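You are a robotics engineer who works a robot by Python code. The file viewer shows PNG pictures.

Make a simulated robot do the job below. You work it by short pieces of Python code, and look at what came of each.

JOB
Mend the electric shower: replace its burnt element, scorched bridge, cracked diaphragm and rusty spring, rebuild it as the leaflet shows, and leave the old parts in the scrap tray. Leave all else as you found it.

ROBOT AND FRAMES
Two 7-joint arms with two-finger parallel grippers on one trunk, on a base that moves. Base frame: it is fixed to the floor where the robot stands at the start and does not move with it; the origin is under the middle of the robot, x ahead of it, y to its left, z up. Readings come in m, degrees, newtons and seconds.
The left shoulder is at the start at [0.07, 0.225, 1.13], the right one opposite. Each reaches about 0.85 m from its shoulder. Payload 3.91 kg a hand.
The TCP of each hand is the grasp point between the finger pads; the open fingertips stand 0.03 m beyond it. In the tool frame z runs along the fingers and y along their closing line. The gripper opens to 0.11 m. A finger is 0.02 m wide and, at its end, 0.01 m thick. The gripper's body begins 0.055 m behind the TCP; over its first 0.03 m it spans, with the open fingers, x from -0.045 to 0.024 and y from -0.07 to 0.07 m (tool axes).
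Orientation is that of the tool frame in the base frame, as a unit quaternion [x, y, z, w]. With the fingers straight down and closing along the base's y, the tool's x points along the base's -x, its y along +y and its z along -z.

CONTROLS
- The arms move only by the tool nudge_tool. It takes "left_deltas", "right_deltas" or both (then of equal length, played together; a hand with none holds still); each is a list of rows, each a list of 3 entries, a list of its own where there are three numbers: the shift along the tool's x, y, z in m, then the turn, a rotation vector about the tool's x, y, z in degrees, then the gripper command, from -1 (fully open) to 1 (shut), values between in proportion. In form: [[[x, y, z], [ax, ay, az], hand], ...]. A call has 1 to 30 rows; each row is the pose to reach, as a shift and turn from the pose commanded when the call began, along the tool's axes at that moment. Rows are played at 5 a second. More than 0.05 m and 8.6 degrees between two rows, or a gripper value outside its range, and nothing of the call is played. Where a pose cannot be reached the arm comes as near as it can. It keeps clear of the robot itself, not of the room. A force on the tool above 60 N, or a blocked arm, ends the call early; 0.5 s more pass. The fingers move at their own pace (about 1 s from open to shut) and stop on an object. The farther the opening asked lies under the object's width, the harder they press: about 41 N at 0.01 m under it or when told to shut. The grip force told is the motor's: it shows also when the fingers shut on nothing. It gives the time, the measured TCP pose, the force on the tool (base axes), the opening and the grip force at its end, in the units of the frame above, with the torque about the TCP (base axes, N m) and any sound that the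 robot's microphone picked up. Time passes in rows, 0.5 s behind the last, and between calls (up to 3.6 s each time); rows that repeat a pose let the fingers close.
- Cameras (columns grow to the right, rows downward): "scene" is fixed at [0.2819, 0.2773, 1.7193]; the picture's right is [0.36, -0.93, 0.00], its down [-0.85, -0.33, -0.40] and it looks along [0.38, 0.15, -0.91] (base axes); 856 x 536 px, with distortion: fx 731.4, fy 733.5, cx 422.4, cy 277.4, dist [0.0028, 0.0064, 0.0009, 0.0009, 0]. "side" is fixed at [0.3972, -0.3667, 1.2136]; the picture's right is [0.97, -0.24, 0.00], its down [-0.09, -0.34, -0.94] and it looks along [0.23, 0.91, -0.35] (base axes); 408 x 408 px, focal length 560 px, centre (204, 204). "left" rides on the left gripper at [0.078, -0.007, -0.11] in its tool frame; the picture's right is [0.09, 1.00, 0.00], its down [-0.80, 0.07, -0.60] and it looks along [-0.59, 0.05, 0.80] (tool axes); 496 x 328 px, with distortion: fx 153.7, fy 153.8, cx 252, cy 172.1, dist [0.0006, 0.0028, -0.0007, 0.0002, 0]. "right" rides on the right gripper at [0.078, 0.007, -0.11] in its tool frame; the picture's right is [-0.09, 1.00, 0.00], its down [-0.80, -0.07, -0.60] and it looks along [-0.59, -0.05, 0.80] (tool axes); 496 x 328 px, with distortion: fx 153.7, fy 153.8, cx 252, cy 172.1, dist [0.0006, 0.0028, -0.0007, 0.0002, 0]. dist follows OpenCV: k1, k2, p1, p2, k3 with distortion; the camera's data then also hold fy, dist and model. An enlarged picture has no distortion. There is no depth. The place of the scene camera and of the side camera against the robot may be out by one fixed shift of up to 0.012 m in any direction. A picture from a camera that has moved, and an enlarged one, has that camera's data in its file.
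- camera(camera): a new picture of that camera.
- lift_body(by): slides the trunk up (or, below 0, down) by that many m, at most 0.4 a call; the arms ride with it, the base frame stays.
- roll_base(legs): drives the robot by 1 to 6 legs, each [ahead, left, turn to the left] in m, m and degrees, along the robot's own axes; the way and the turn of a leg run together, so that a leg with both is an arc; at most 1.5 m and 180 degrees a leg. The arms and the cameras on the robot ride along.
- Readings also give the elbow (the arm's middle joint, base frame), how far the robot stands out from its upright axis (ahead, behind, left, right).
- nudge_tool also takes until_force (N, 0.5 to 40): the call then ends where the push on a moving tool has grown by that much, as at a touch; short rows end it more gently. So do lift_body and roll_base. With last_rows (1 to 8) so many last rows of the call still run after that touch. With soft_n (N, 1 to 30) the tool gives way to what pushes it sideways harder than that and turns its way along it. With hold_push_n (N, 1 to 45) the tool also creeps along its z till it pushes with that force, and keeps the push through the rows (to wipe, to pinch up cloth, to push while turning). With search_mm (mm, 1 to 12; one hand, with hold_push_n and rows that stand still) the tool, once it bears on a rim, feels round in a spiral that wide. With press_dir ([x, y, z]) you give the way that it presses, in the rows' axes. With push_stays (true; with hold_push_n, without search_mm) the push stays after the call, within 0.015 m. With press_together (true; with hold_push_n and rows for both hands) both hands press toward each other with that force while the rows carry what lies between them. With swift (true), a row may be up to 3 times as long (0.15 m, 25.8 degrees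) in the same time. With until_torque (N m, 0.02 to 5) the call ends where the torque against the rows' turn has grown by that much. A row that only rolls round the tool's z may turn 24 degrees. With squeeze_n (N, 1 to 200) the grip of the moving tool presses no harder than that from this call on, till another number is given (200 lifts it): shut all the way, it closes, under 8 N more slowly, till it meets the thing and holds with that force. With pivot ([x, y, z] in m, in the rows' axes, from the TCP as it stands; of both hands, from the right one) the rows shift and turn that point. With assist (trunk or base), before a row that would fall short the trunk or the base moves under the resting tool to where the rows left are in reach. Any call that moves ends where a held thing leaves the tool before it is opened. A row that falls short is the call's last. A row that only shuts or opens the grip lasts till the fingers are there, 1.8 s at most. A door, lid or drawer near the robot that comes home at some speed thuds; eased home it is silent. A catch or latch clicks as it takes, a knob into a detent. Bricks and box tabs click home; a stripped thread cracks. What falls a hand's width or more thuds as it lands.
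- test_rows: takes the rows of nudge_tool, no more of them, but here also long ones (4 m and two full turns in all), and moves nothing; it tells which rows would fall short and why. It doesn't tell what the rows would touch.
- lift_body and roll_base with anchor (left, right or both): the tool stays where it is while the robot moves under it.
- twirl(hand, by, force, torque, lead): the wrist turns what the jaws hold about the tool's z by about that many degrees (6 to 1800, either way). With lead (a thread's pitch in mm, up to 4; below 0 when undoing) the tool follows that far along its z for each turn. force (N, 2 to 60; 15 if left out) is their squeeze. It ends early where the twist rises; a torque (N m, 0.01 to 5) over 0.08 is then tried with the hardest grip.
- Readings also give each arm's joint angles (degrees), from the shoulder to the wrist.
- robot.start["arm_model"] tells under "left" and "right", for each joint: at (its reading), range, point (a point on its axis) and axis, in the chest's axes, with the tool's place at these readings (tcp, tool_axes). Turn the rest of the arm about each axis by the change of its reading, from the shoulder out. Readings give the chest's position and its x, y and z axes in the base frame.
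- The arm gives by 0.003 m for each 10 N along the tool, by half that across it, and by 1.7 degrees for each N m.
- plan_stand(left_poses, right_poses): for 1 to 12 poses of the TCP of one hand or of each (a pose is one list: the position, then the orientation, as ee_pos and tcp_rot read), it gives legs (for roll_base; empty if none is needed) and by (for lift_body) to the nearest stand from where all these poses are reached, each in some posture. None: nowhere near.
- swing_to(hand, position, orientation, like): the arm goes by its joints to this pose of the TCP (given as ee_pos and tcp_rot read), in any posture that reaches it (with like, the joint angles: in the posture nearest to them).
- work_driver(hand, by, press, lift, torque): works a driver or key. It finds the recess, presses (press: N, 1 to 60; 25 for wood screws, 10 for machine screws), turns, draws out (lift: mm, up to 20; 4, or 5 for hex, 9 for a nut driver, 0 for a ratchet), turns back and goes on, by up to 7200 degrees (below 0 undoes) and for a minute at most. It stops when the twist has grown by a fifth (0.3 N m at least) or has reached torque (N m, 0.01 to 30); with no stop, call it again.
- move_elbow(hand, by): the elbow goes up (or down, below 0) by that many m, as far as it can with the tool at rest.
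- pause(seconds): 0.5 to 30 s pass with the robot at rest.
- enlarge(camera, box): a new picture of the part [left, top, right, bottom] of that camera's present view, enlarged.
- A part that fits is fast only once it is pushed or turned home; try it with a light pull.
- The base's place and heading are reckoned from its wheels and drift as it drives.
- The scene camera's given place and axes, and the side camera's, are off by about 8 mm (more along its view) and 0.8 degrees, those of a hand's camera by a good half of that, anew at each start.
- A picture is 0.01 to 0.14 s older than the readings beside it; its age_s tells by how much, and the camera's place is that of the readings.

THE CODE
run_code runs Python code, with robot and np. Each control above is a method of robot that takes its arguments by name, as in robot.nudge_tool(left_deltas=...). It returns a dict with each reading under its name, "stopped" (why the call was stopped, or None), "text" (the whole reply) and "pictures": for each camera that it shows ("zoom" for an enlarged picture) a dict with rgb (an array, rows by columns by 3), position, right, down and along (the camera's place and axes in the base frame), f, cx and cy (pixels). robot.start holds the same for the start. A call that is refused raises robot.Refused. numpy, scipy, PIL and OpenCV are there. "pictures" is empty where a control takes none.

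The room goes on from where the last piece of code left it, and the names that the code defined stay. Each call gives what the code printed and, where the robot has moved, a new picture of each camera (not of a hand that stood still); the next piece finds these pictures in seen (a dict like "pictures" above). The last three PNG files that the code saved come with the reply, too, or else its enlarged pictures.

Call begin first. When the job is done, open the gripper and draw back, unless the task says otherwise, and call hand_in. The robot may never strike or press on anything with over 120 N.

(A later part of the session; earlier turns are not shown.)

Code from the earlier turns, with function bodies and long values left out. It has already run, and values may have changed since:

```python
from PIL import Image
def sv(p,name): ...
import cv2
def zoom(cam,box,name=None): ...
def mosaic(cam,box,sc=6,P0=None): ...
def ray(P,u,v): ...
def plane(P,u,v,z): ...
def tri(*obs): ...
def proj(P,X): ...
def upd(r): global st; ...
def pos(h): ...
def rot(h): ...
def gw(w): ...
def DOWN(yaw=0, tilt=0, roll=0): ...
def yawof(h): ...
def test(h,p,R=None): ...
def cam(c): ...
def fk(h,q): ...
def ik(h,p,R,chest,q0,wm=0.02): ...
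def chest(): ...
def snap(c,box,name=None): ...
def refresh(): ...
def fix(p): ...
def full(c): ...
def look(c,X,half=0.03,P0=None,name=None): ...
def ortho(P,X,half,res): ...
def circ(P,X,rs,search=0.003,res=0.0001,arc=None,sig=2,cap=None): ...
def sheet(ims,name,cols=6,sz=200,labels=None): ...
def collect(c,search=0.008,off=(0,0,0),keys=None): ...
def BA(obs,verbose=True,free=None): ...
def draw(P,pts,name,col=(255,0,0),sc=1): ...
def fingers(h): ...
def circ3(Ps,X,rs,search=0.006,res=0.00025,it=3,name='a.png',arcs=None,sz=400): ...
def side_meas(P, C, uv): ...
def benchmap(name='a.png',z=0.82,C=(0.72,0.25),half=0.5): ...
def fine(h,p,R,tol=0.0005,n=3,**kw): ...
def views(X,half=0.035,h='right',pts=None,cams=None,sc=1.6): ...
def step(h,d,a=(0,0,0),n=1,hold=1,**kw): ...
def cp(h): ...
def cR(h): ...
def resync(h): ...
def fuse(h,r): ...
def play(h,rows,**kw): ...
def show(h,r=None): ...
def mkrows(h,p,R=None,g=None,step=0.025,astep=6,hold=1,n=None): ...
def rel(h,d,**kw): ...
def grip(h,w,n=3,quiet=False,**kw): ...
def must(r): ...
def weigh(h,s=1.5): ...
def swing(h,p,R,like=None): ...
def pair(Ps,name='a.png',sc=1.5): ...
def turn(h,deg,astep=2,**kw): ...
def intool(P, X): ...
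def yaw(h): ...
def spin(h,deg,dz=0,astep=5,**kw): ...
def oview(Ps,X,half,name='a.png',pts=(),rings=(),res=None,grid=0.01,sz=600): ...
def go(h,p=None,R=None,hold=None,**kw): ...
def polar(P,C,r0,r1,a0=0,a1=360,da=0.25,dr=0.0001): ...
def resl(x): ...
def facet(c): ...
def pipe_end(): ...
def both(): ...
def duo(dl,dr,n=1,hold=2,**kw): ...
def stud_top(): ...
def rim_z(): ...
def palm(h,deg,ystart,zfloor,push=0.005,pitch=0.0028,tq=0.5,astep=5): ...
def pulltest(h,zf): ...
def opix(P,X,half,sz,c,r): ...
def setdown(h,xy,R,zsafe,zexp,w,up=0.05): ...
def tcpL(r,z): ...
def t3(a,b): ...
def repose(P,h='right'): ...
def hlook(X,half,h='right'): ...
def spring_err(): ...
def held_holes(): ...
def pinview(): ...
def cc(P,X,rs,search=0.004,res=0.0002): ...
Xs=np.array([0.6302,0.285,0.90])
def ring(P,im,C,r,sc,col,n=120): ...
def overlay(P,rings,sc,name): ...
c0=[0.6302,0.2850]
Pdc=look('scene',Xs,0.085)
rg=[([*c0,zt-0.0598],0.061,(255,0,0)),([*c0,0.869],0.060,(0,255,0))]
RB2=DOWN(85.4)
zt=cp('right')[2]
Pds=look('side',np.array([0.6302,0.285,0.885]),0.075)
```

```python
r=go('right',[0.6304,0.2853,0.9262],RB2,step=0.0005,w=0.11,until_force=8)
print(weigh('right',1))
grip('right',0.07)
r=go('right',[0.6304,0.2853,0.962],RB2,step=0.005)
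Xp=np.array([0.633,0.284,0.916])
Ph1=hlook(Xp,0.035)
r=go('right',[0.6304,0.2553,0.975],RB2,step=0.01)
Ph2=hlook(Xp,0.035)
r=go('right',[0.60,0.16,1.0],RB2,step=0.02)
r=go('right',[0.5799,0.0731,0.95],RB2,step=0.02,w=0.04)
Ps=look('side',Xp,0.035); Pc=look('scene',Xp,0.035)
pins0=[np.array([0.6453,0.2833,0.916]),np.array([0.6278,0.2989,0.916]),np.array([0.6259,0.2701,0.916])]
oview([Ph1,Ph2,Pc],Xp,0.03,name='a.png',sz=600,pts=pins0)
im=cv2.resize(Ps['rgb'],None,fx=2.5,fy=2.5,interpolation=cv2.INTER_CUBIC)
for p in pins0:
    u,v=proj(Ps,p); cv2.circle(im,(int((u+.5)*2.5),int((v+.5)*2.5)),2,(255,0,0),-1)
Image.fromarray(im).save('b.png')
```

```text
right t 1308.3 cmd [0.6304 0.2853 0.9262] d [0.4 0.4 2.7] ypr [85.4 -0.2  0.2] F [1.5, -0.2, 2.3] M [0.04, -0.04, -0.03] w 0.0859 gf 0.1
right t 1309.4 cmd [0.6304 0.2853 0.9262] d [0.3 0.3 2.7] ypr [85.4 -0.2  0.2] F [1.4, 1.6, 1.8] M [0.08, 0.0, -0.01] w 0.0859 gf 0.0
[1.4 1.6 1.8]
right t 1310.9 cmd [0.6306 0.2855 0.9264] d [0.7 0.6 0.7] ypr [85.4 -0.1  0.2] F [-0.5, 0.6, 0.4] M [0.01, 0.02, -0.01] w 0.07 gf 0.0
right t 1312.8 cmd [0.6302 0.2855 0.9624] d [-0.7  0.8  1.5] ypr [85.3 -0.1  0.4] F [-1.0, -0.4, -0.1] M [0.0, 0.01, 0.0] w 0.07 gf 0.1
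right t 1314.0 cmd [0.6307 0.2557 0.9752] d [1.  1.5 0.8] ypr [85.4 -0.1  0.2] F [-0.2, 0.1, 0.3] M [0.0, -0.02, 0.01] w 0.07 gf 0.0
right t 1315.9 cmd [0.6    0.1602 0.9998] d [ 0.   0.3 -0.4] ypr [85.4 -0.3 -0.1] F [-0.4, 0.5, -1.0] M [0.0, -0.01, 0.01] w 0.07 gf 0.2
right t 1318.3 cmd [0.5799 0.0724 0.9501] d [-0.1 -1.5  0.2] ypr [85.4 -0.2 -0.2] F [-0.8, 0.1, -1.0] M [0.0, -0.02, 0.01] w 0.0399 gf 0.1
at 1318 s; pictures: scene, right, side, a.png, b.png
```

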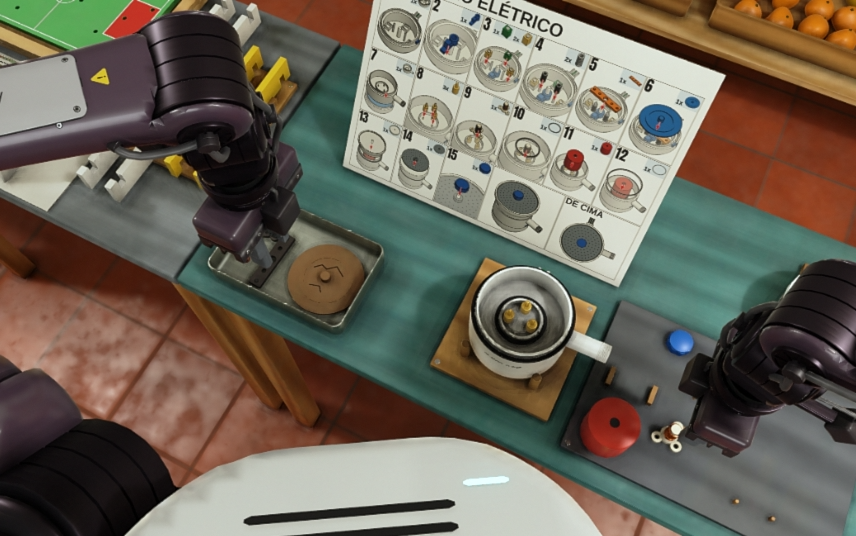

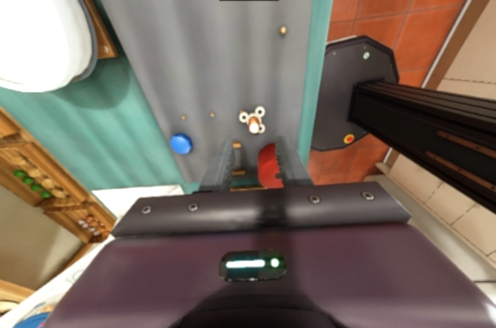

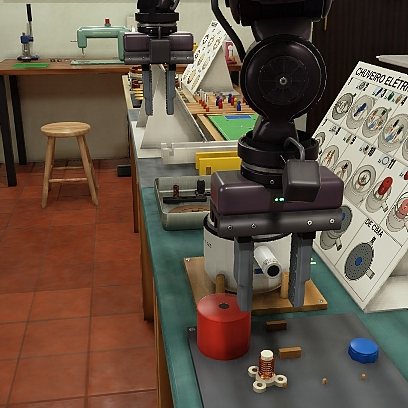

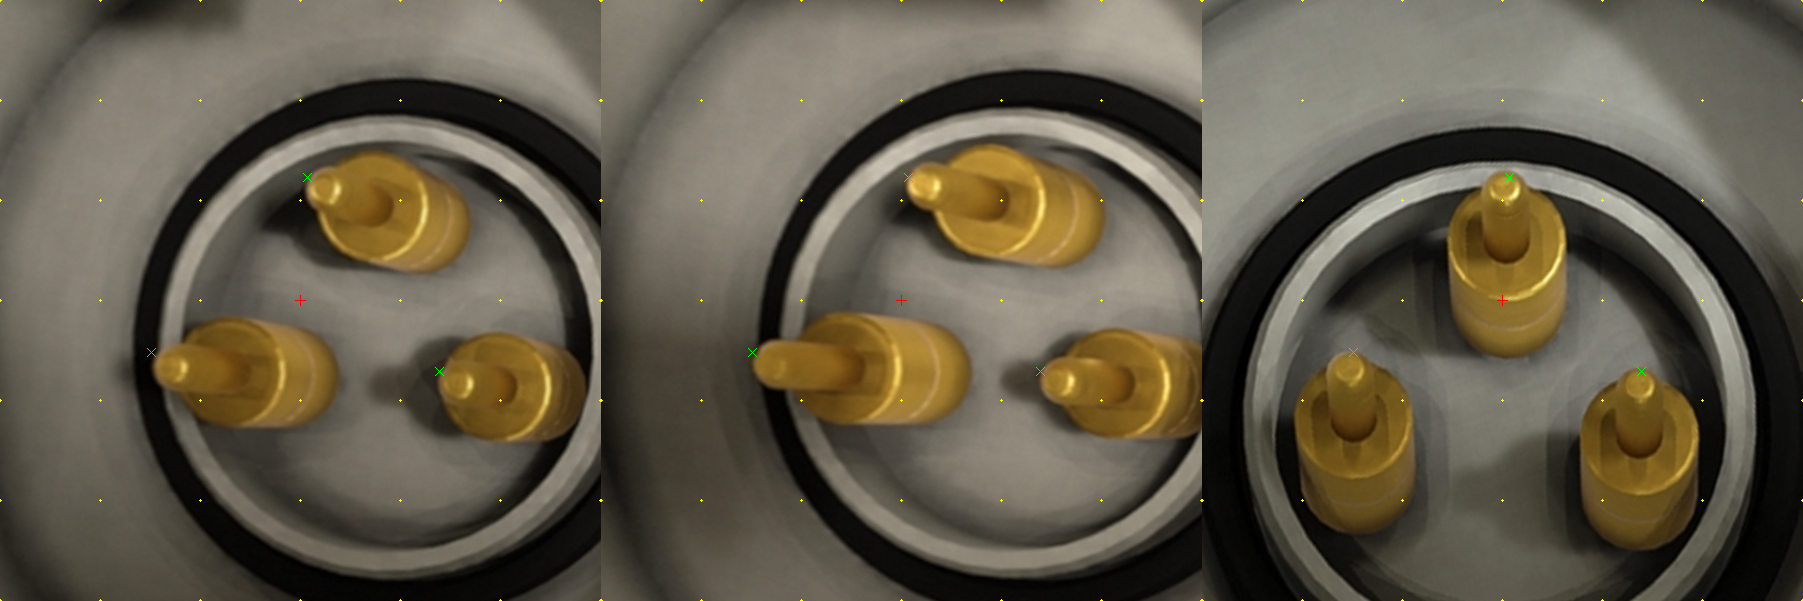

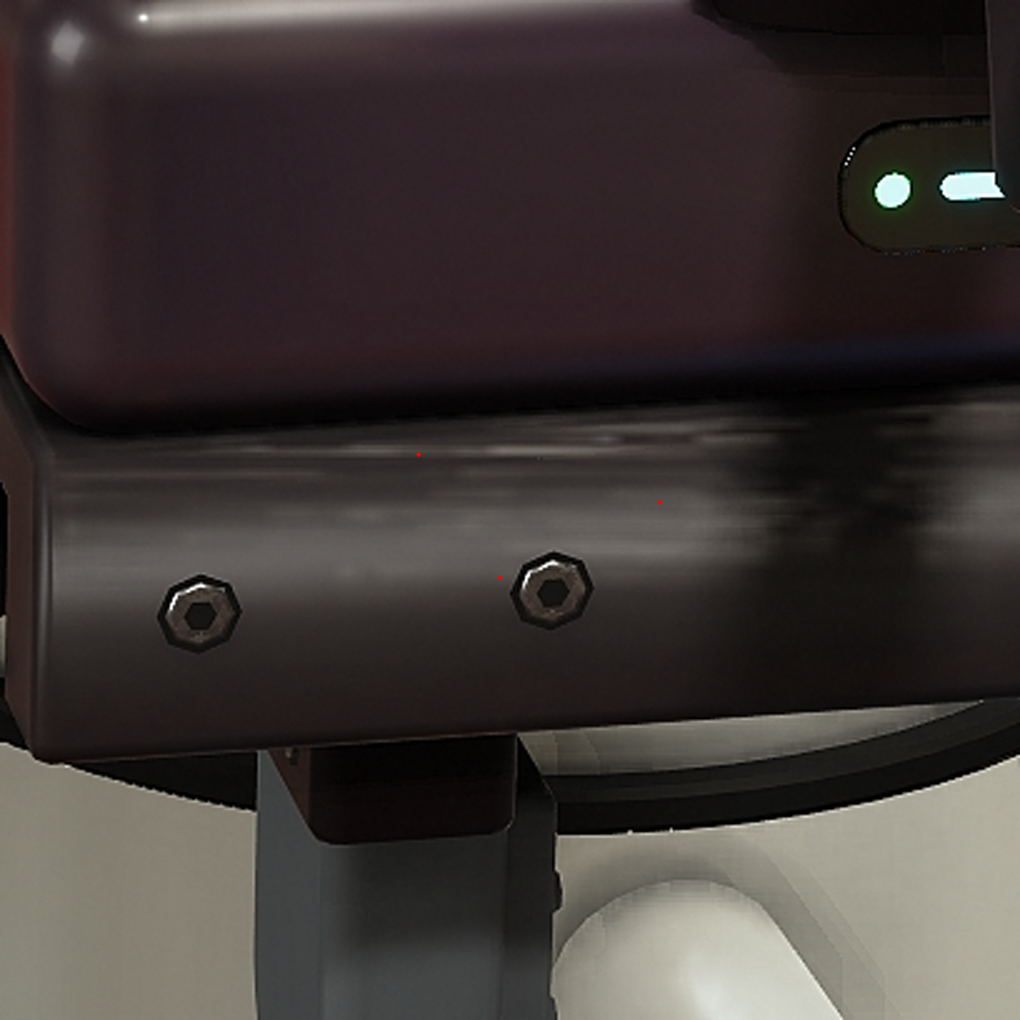

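```python
def o2w(u,v,X,half,sz):
    s=2*half/sz
    return np.array([X[0]-(v-sz/2)*s, X[1]-(u-sz/2)*s, X[2]])
obs={'back':[(326,187),(325,186),(301,187)],'left':[(173,369),(171,365),(146,369)],'right':[(459,384),(457,382),(439,385)]}
PIN={}
for k,o in obs.items():
    L=[]
    for P,(u,v) in zip((Ph1,Ph2,Pc),o):
        uv=proj(P,o2w(u,v,Xp,0.03,600)); L.append((P,uv[0],uv[1]))
    PIN[k]=tri(*L); print(k,PIN[k])
Xe=np.array([0.5799,0.0731,0.835])
Pe1=hlook(Xe+[0,0,0.01],0.035); Pec=look('scene',Xe+[0,0,0.01],0.035); Pes=look('side',Xe+[0,0,0.01],0.035)
oview([Pe1,Pec,Pes],np.array([0.5799,0.0731,0.8335]),0.03,name='a.png',sz=600)
overlay(Pes,[],2.5,'b.png'); overlay(Pec,[],1.3,'c.png')
```

```text
back (array([0.6452, 0.2836, 0.9125]), array([0.0006, 0.0003, 0.0008]))
left (array([0.6268, 0.2991, 0.9128]), array([0.0007, 0.0001, 0.0008]))
right (array([0.625 , 0.2696, 0.9135]), array([0.0006, 0.0001, 0.0007]))
at 1318 s; pictures: a.png, b.png, c.png
```

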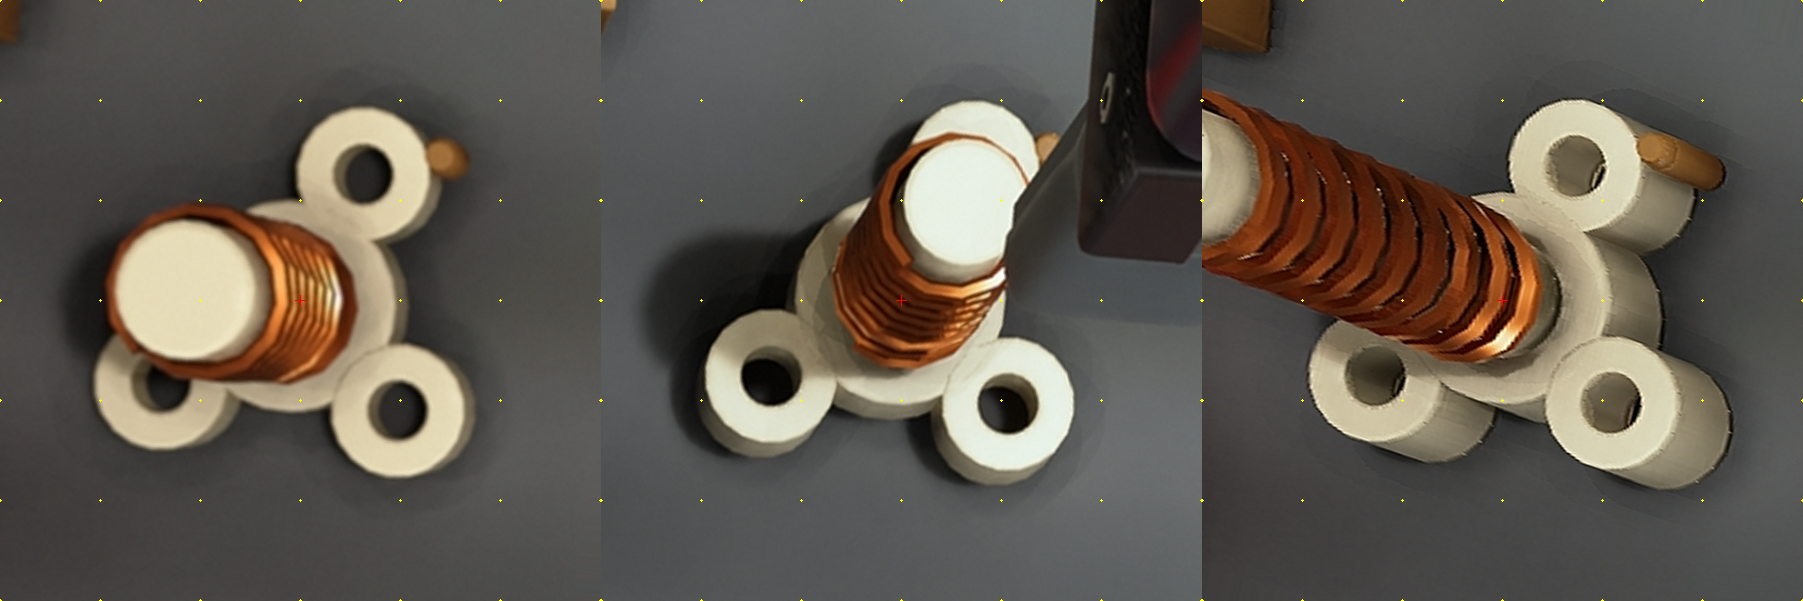

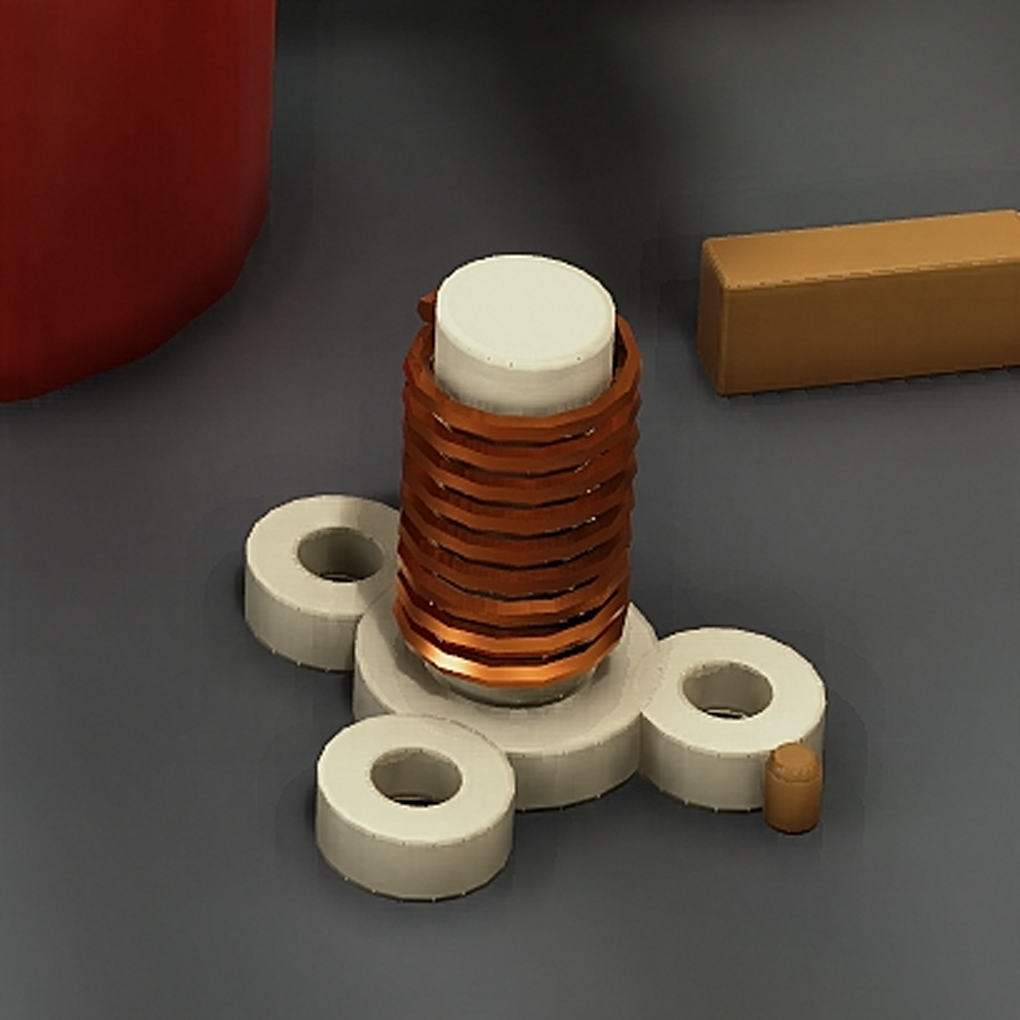

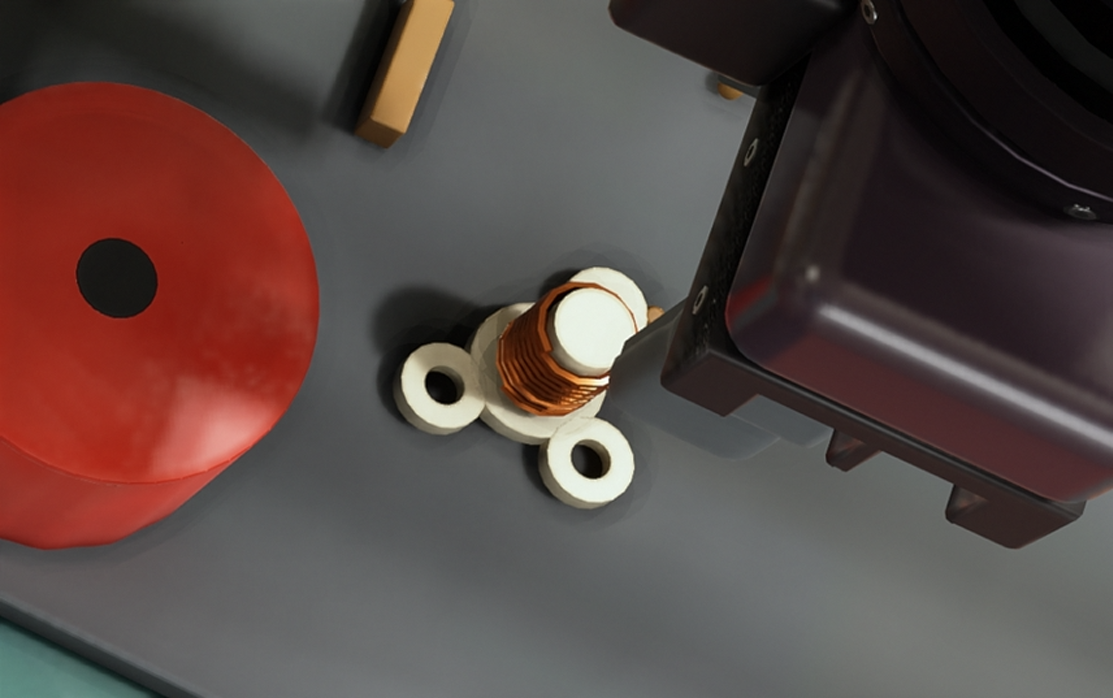

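```python
RE=DOWN(45.8)
print(test('right',[0.5799,0.0731,0.876],RE))
r=go('right',[0.5799,0.0731,0.93],RE,step=0.01,w=0.034)
r=go('right',[0.5799,0.0731,0.905],RE,step=0.005)
Xt=np.array([0.5799,0.0731,0.8617])
Pe1=hlook(Xe+[0,0,0.015],0.035); Pes=look('side',Xe+[0,0,0.025],0.045); Pec=look('scene',Xe+[0,0,0.01],0.035)
for P in (Pe1,Pes,Pec): print(cc(P,Xt,[0.0055,0.0058,0.006],res=0.0001,search=0.003))
overlay(Pes,[],2,'b.png'); overlay(Pe1,[],2,'c.png')
```

```text
every row is in reach
right t 1320.4 cmd [0.5799 0.0729 0.9298] d [-0.1 -0.5 -0.5] ypr [45.8 -0.   0.1] F [-0.3, -1.0, -0.5] M [-0.02, -0.02, 0.0] w 0.0341 gf 0.3
right t 1321.6 cmd [0.58   0.0731 0.9049] d [ 0.2  0.1 -0.5] ypr [45.9  0.1  0.2] F [-0.1, -0.5, -0.1] M [-0.02, 0.04, -0.02] w 0.0341 gf 0.0
(array([0.5795, 0.0728, 0.8617]), 0.006, 1.01)
(array([0.58  , 0.0731, 0.8617]), 0.006, 1.11)
(array([0.5775, 0.0746, 0.8617]), 0.0055, 0.18)
at 1322 s; pictures: scene, right, side, b.png, c.png
```

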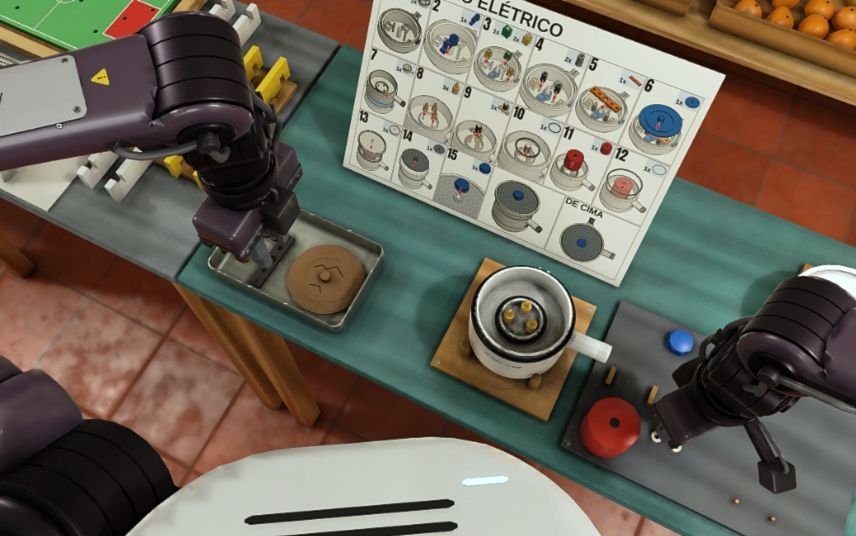

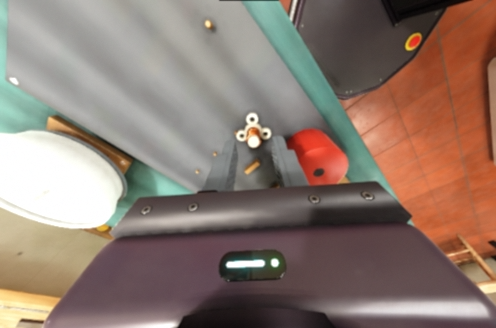

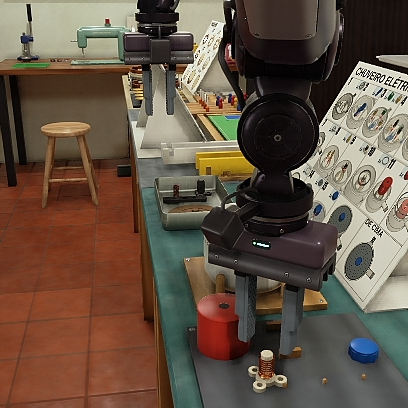

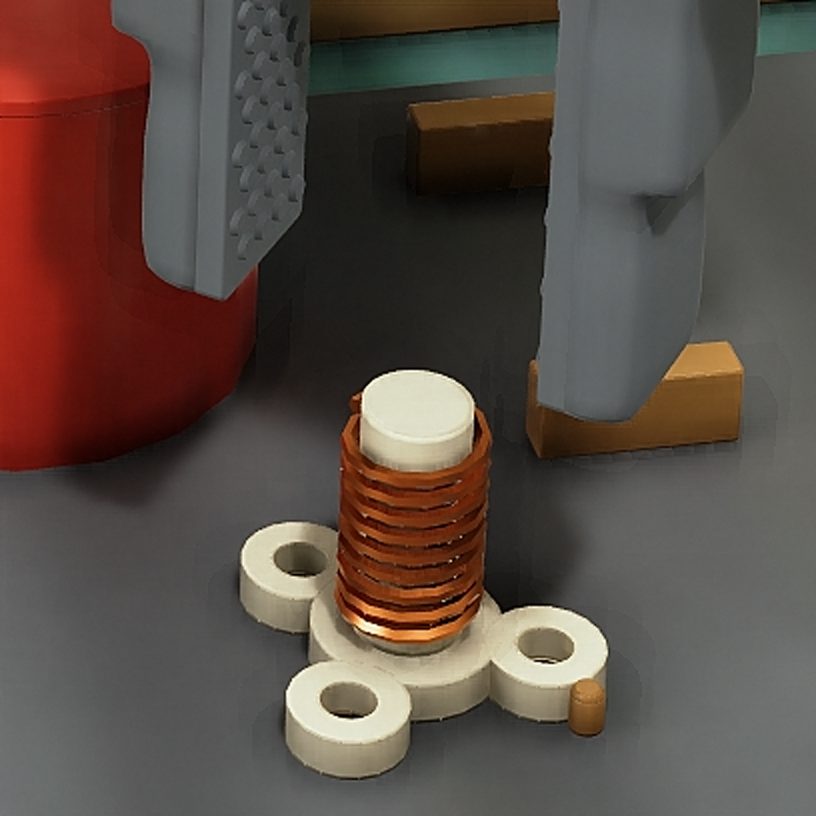

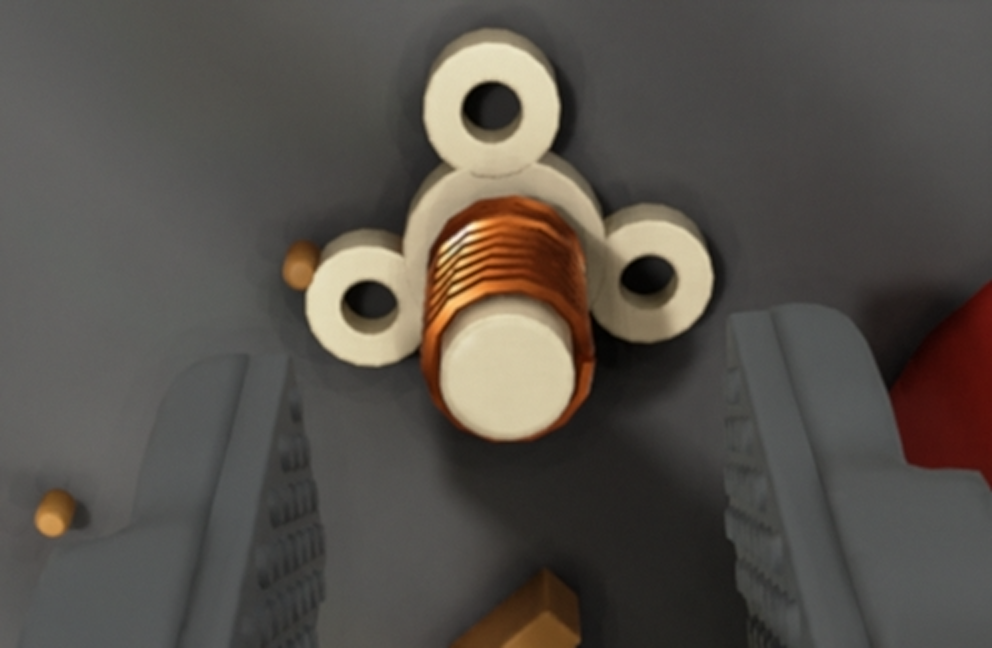

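```python
r=go('right',[0.5799,0.0731,0.876],RE,step=0.003,until_force=3)
grip('right',0.022,squeeze_n=25)
Pes=look('side',Xe+[0,0,0.015],0.035); overlay(Pes,[],2,'a.png')
grip('right',0.0,squeeze_n=25)
r=go('right',[0.5799,0.0731,0.890],RE,step=0.002)
Pes=look('side',Xe+[0,0,0.03],0.035); overlay(Pes,[],2,'b.png')
Pe1=hlook(Xe+[0,0,0.02],0.035); overlay(Pe1,[],2,'c.png')
```

```text
right t 1324.1 cmd [0.58   0.073  0.8759] d [ 0.2 -0.6 -0.2] ypr [45.9  0.   0. ] F [0.3, 0.9, 0.7] M [0.0, 0.0, -0.02] w 0.0341 gf 0.0
right t 1325.5 cmd [0.58   0.0729 0.8759] d [ 0.3 -0.3 -0.4] ypr [45.9  0.2  0.1] F [0.5, 0.2, 0.4] M [-0.02, 0.01, 0.01] w 0.022 gf 0.1
right t 1326.9 cmd [0.58   0.0728 0.8759] d [-0.3 -0.2  0.1] ypr [45.9 -0.2 -0.1] F [0.9, 0.2, 2.2] M [-0.04, -0.02, -0.01] w 0.0147 gf 23.8
right t 1329.5 cmd [0.5798 0.0733 0.8901] d [-0.3  0.7  0.3] ypr [45.9 -0.2 -0.1] F [-0.3, 0.6, -0.9] M [0.0, 0.0, 0.01] w 0.0147 gf 24.1
at 1329 s; pictures: scene, right, side, a.png, b.png, c.png
```

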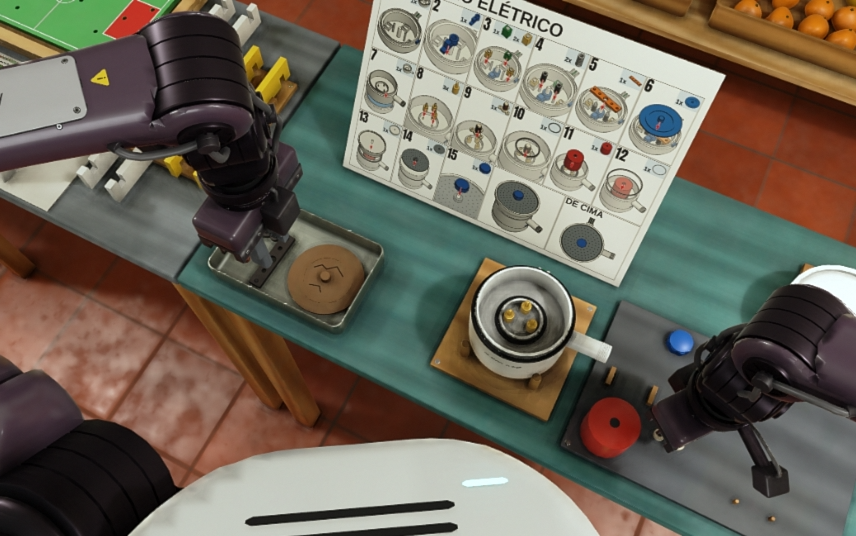

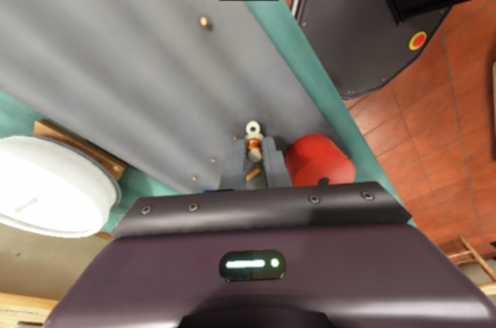

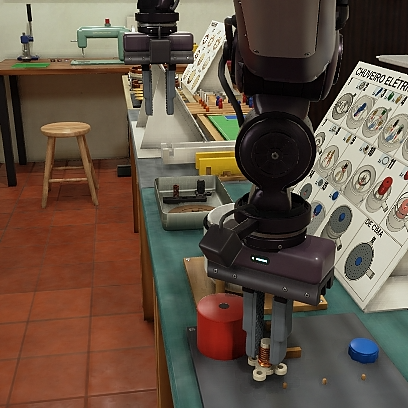

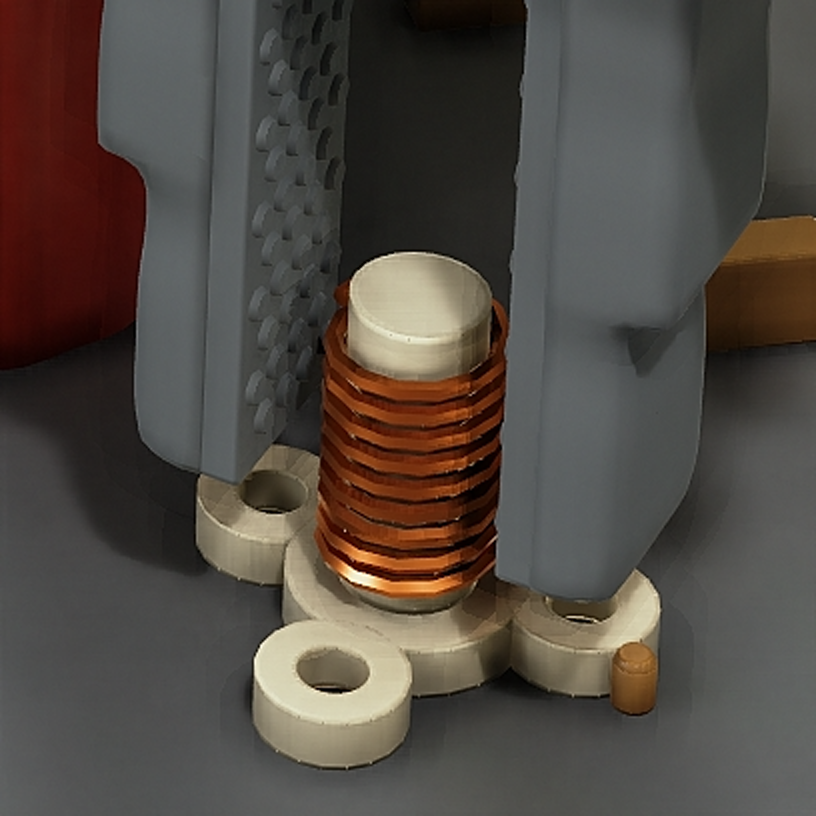

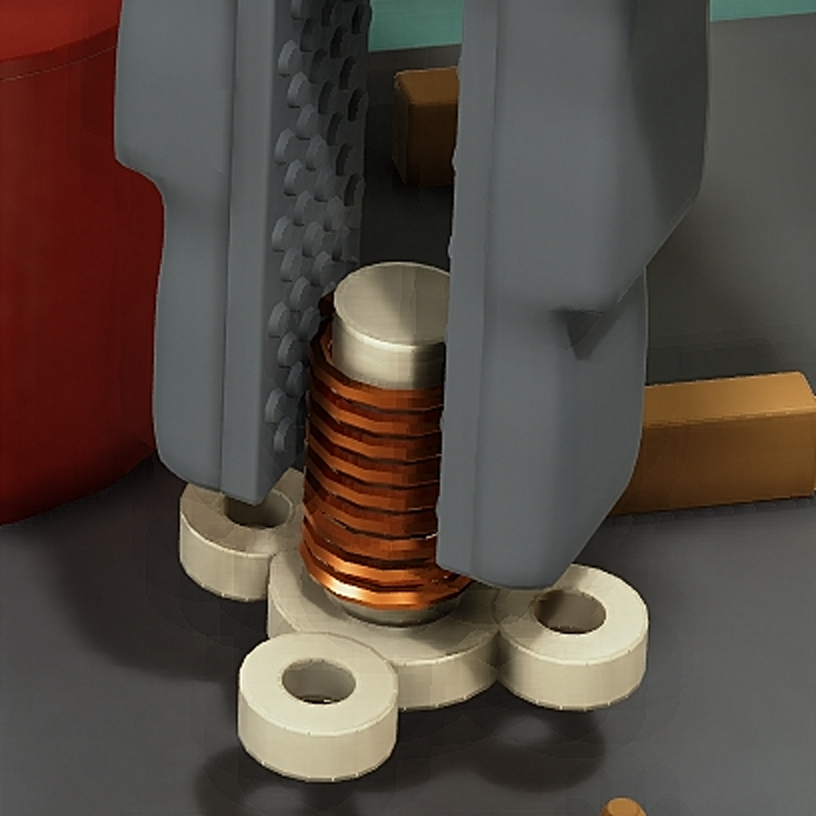

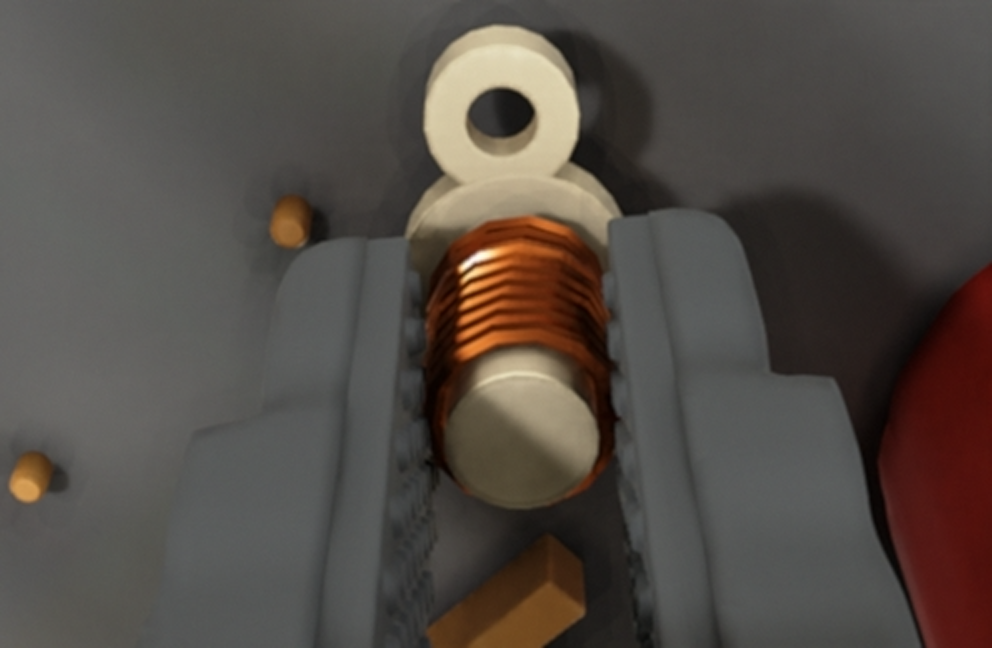

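```python
p=cp('right'); R=cR('right')
ze=0.8335+(p[2]-0.8759)
E0={'A':[0.5934,0.0659],'B':[0.5725,0.0860],'C':[0.5697,0.0623]}
ET={}
for k,xy in E0.items():
    a=cc(Pes,[*xy,ze],[0.0028,0.0029,0.003,0.0031],res=0.0001,search=0.003)
    b=cc(Pe1,[*xy,ze],[0.0028,0.0029,0.003,0.0031],res=0.0001,search=0.003)
    ET[k]=R.inv().apply(a[0]-p)
    print(k,a,b,ET[k])
print('top',cc(Pes,[0.5799,0.0731,0.8617+p[2]-0.8759],[0.006],res=0.0001,search=0.003),cc(Pe1,[0.5799,0.0731,0.8617+p[2]-0.8759],[0.006],res=0.0001,search=0.003))
r=go('right',[0.5799,0.0731,1.0],RE,step=0.015)
Ps=look('side',Xp,0.035)
RP=DOWN(177)
r=go('right',[0.6302,0.2850,1.0],RP,step=0.02,astep=7)
r=go('right',[0.6302,0.2850,0.972],RP,step=0.006,until_force=3)
p=cp('right'); R=cR('right')
for k,n in (('C','back'),('A','left'),('B','right')):
    print(k,n,p+R.apply(ET[k]),PIN[n][0])
Ps2=look('side',Xp+[0,0,0.008],0.035); Ph=hlook(Xp+[0,0,0.008],0.035)
overlay(Ps,[],2,'a.png');overlay(Ps2,[],2.5,'b.png'); overlay(Ph,[],2,'c.png')
```

```text
A (array([0.5928, 0.0667, 0.8477]), 0.003, 1.06) (array([0.5904, 0.0682, 0.8477]), 0.0028, 0.19) [-0.0043 -0.0139  0.0424]
B (array([0.5716, 0.0864, 0.8477]), 0.0028, 0.65) (array([0.5732, 0.083 , 0.8477]), 0.0031, 0.21) [-0.0036  0.0151  0.0424]
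C (array([0.569 , 0.0629, 0.8477]), 0.003, 1.12) (array([0.5689, 0.0633, 0.8477]), 0.003, 1.13) [0.015  0.0005 0.0424]
top (array([0.5793, 0.0738, 0.8759]), 0.006, 0.75) (array([0.5791, 0.0741, 0.8759]), 0.006, 0.76)
right t 1331.7 cmd [0.5799 0.0728 1.0003] d [ 0.1 -0.6  0.5] ypr [45.9 -0.2 -0.1] F [-0.3, 0.6, -0.3] M [-0.03, 0.02, 0.01] w 0.0147 gf 23.9
right t 1336.2 cmd [0.6303 0.2856 0.9996] d [ 0.1  1.2 -0.8] ypr [176.7  -0.1  -0.2] F [0.7, 0.0, 0.3] M [-0.01, -0.01, -0.01] w 0.0147 gf 23.9
right t 1337.7 cmd [0.6303 0.2855 0.9718] d [ 0.3  1.5 -0.4] ypr [177.3  -0.2   0. ] F [-0.4, 0.4, -0.4] M [-0.02, 0.0, 0.01] w 0.0147 gf 23.7
C back [0.6452 0.2842 0.9295] [0.6452 0.2836 0.9125]
A left [0.6267 0.2996 0.9295] [0.6268 0.2991 0.9128]
B right [0.6258 0.2707 0.9295] [0.625  0.2696 0.9135]
at 1338 s; pictures: scene, right, side, a.png, b.png, c.png
```

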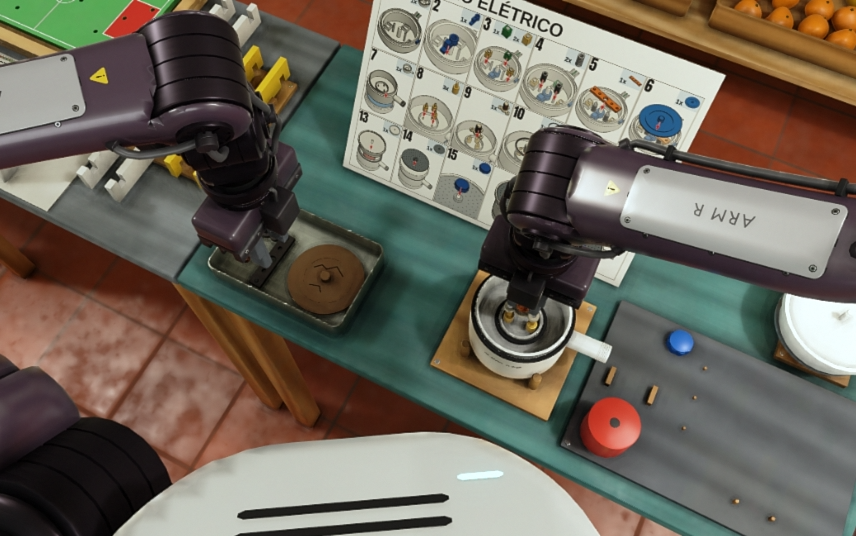

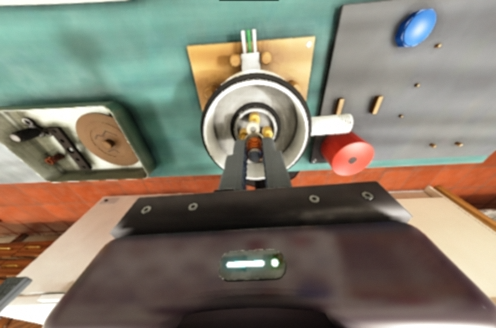

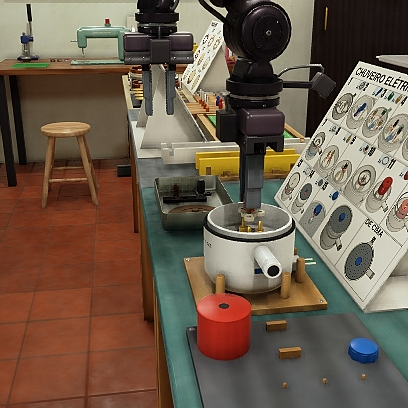

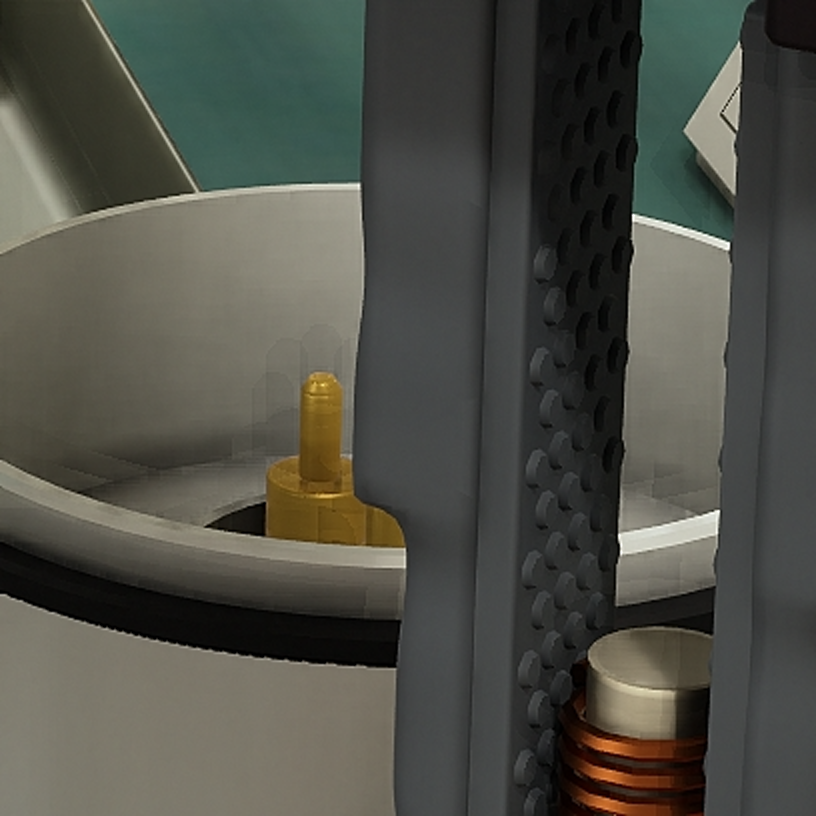

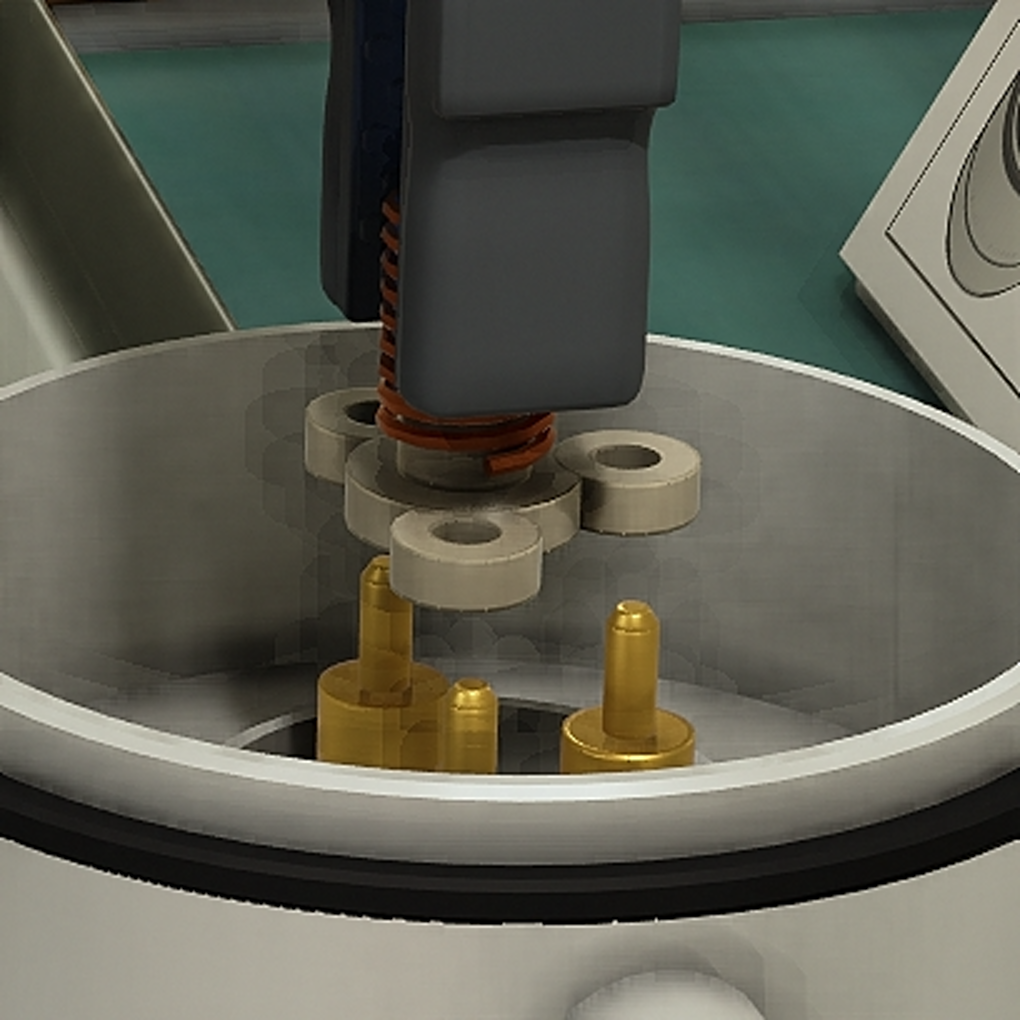

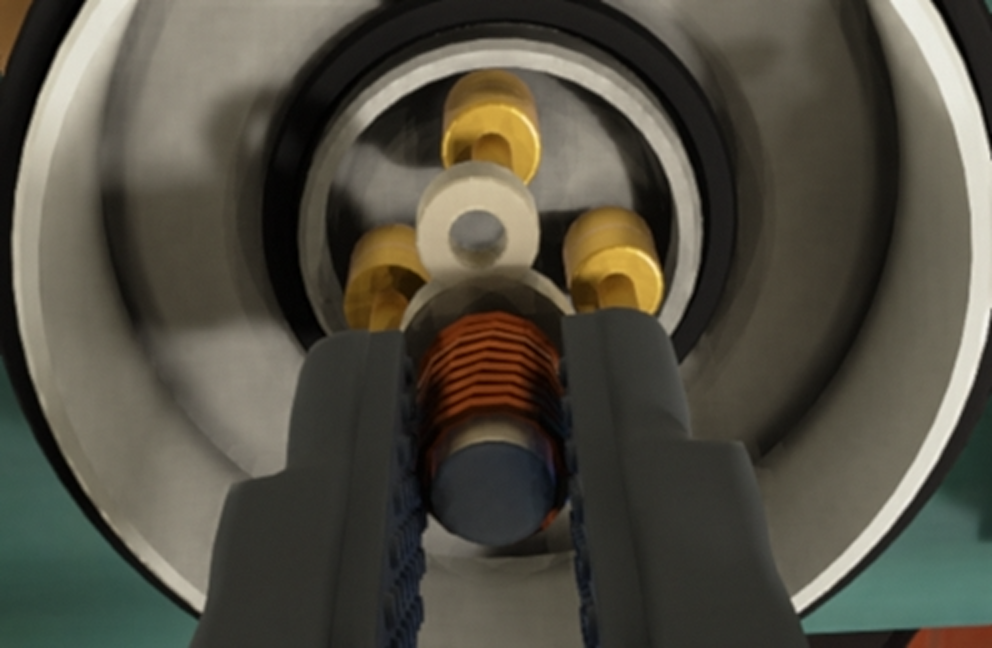

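```python
def sp(u,v,sc): return ((u+.5)/sc-.5,(v+.5)/sc-.5)
hC=tri((Ps2,*sp(628,457,2.5)),(Ph,*sp(477,235,2)));print('hole C',hC)
pb=tri((Ps2,*sp(628,735,2.5)),(Ph,*sp(492,149,2)));print('back pin shoulder',pb)
pr=tri((Ps2,*sp(470,684,2.5)),(Pc,*proj(Pc,o2w(439,385,Xp,0.03,600))));print('right tip',pr)
pt=tri((Ps2,*sp(631,607,2.5)),(Pc,*proj(Pc,o2w(301,187,Xp,0.03,600))));print('back tip',pt)
pl=tri((Ps2,*sp(386,562,2.5)),(Pc,*proj(Pc,o2w(146,369,Xp,0.03,600))));print('left tip',pl)
print('hole B', plane(Ps2,*sp(467,532,2.5),hC[0][2]), 'hole A', plane(Ps2,*sp(378,411,2.5),hC[0][2]))
print('right shoulder (hand)', plane(Ph,*sp(616,288,2),pb[0][2]),'left',plane(Ph,*sp(390,303,2),pb[0][2]))
Pc2=look('scene',Xp,0.035); overlay(Pc2,[],1.3,'a.png')
```

```text
hole C (array([0.6442, 0.2842, 0.9284]), array([0.0007, 0.0007]))
back pin shoulder (array([0.6447, 0.2822, 0.9024]), array([0.0006, 0.0006]))
right tip (array([0.6249, 0.2701, 0.9146]), array([0.0002, 0.0002]))
back tip (array([0.6447, 0.284 , 0.9145]), array([0.0003, 0.0003]))
left tip (array([0.6266, 0.2995, 0.9142]), array([0.0002, 0.0002]))
hole B [0.6242 0.2714 0.9284] hole A [0.6256 0.3008 0.9284]
right shoulder (hand) [0.6252 0.2685 0.9024] left [0.6274 0.2977 0.9024]
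at 1338 s; pictures: a.png
```

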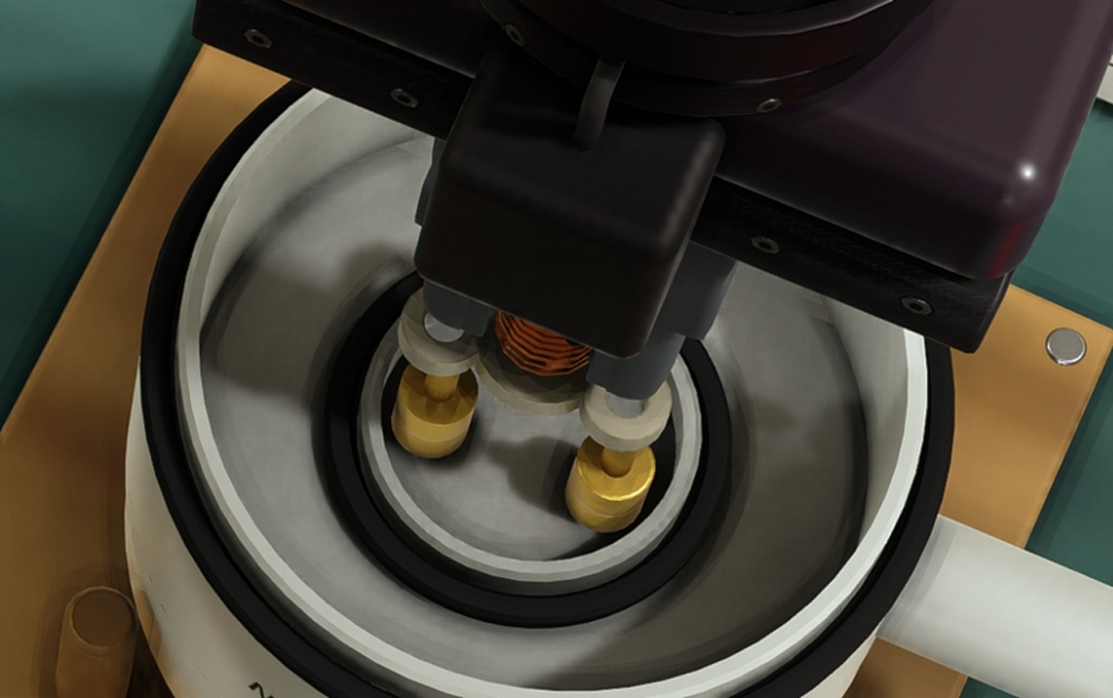

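```python
r=go('right',[0.6310,0.2840,0.9660],RP,step=0.002,until_force=3)
Ps2=look('side',Xp+[0,0,0.004],0.03); Ph=hlook(Xp+[0,0,0.004],0.03); Pc2=look('scene',Xp,0.03)
overlay(Pc2,[],1.3,'a.png');overlay(Ps2,[],2.5,'b.png'); overlay(Ph,[],2,'c.png')
```

```text
right t 1339.1 cmd [0.6309 0.2841 0.9657] d [-0.2  0.2 -1.2] ypr [177.3  -0.2   0. ] F [0.2, -0.4, -0.4] M [0.01, 0.02, -0.01] w 0.0147 gf 23.7
at 1339 s; pictures: scene, right, side, a.png, b.png, c.png
```

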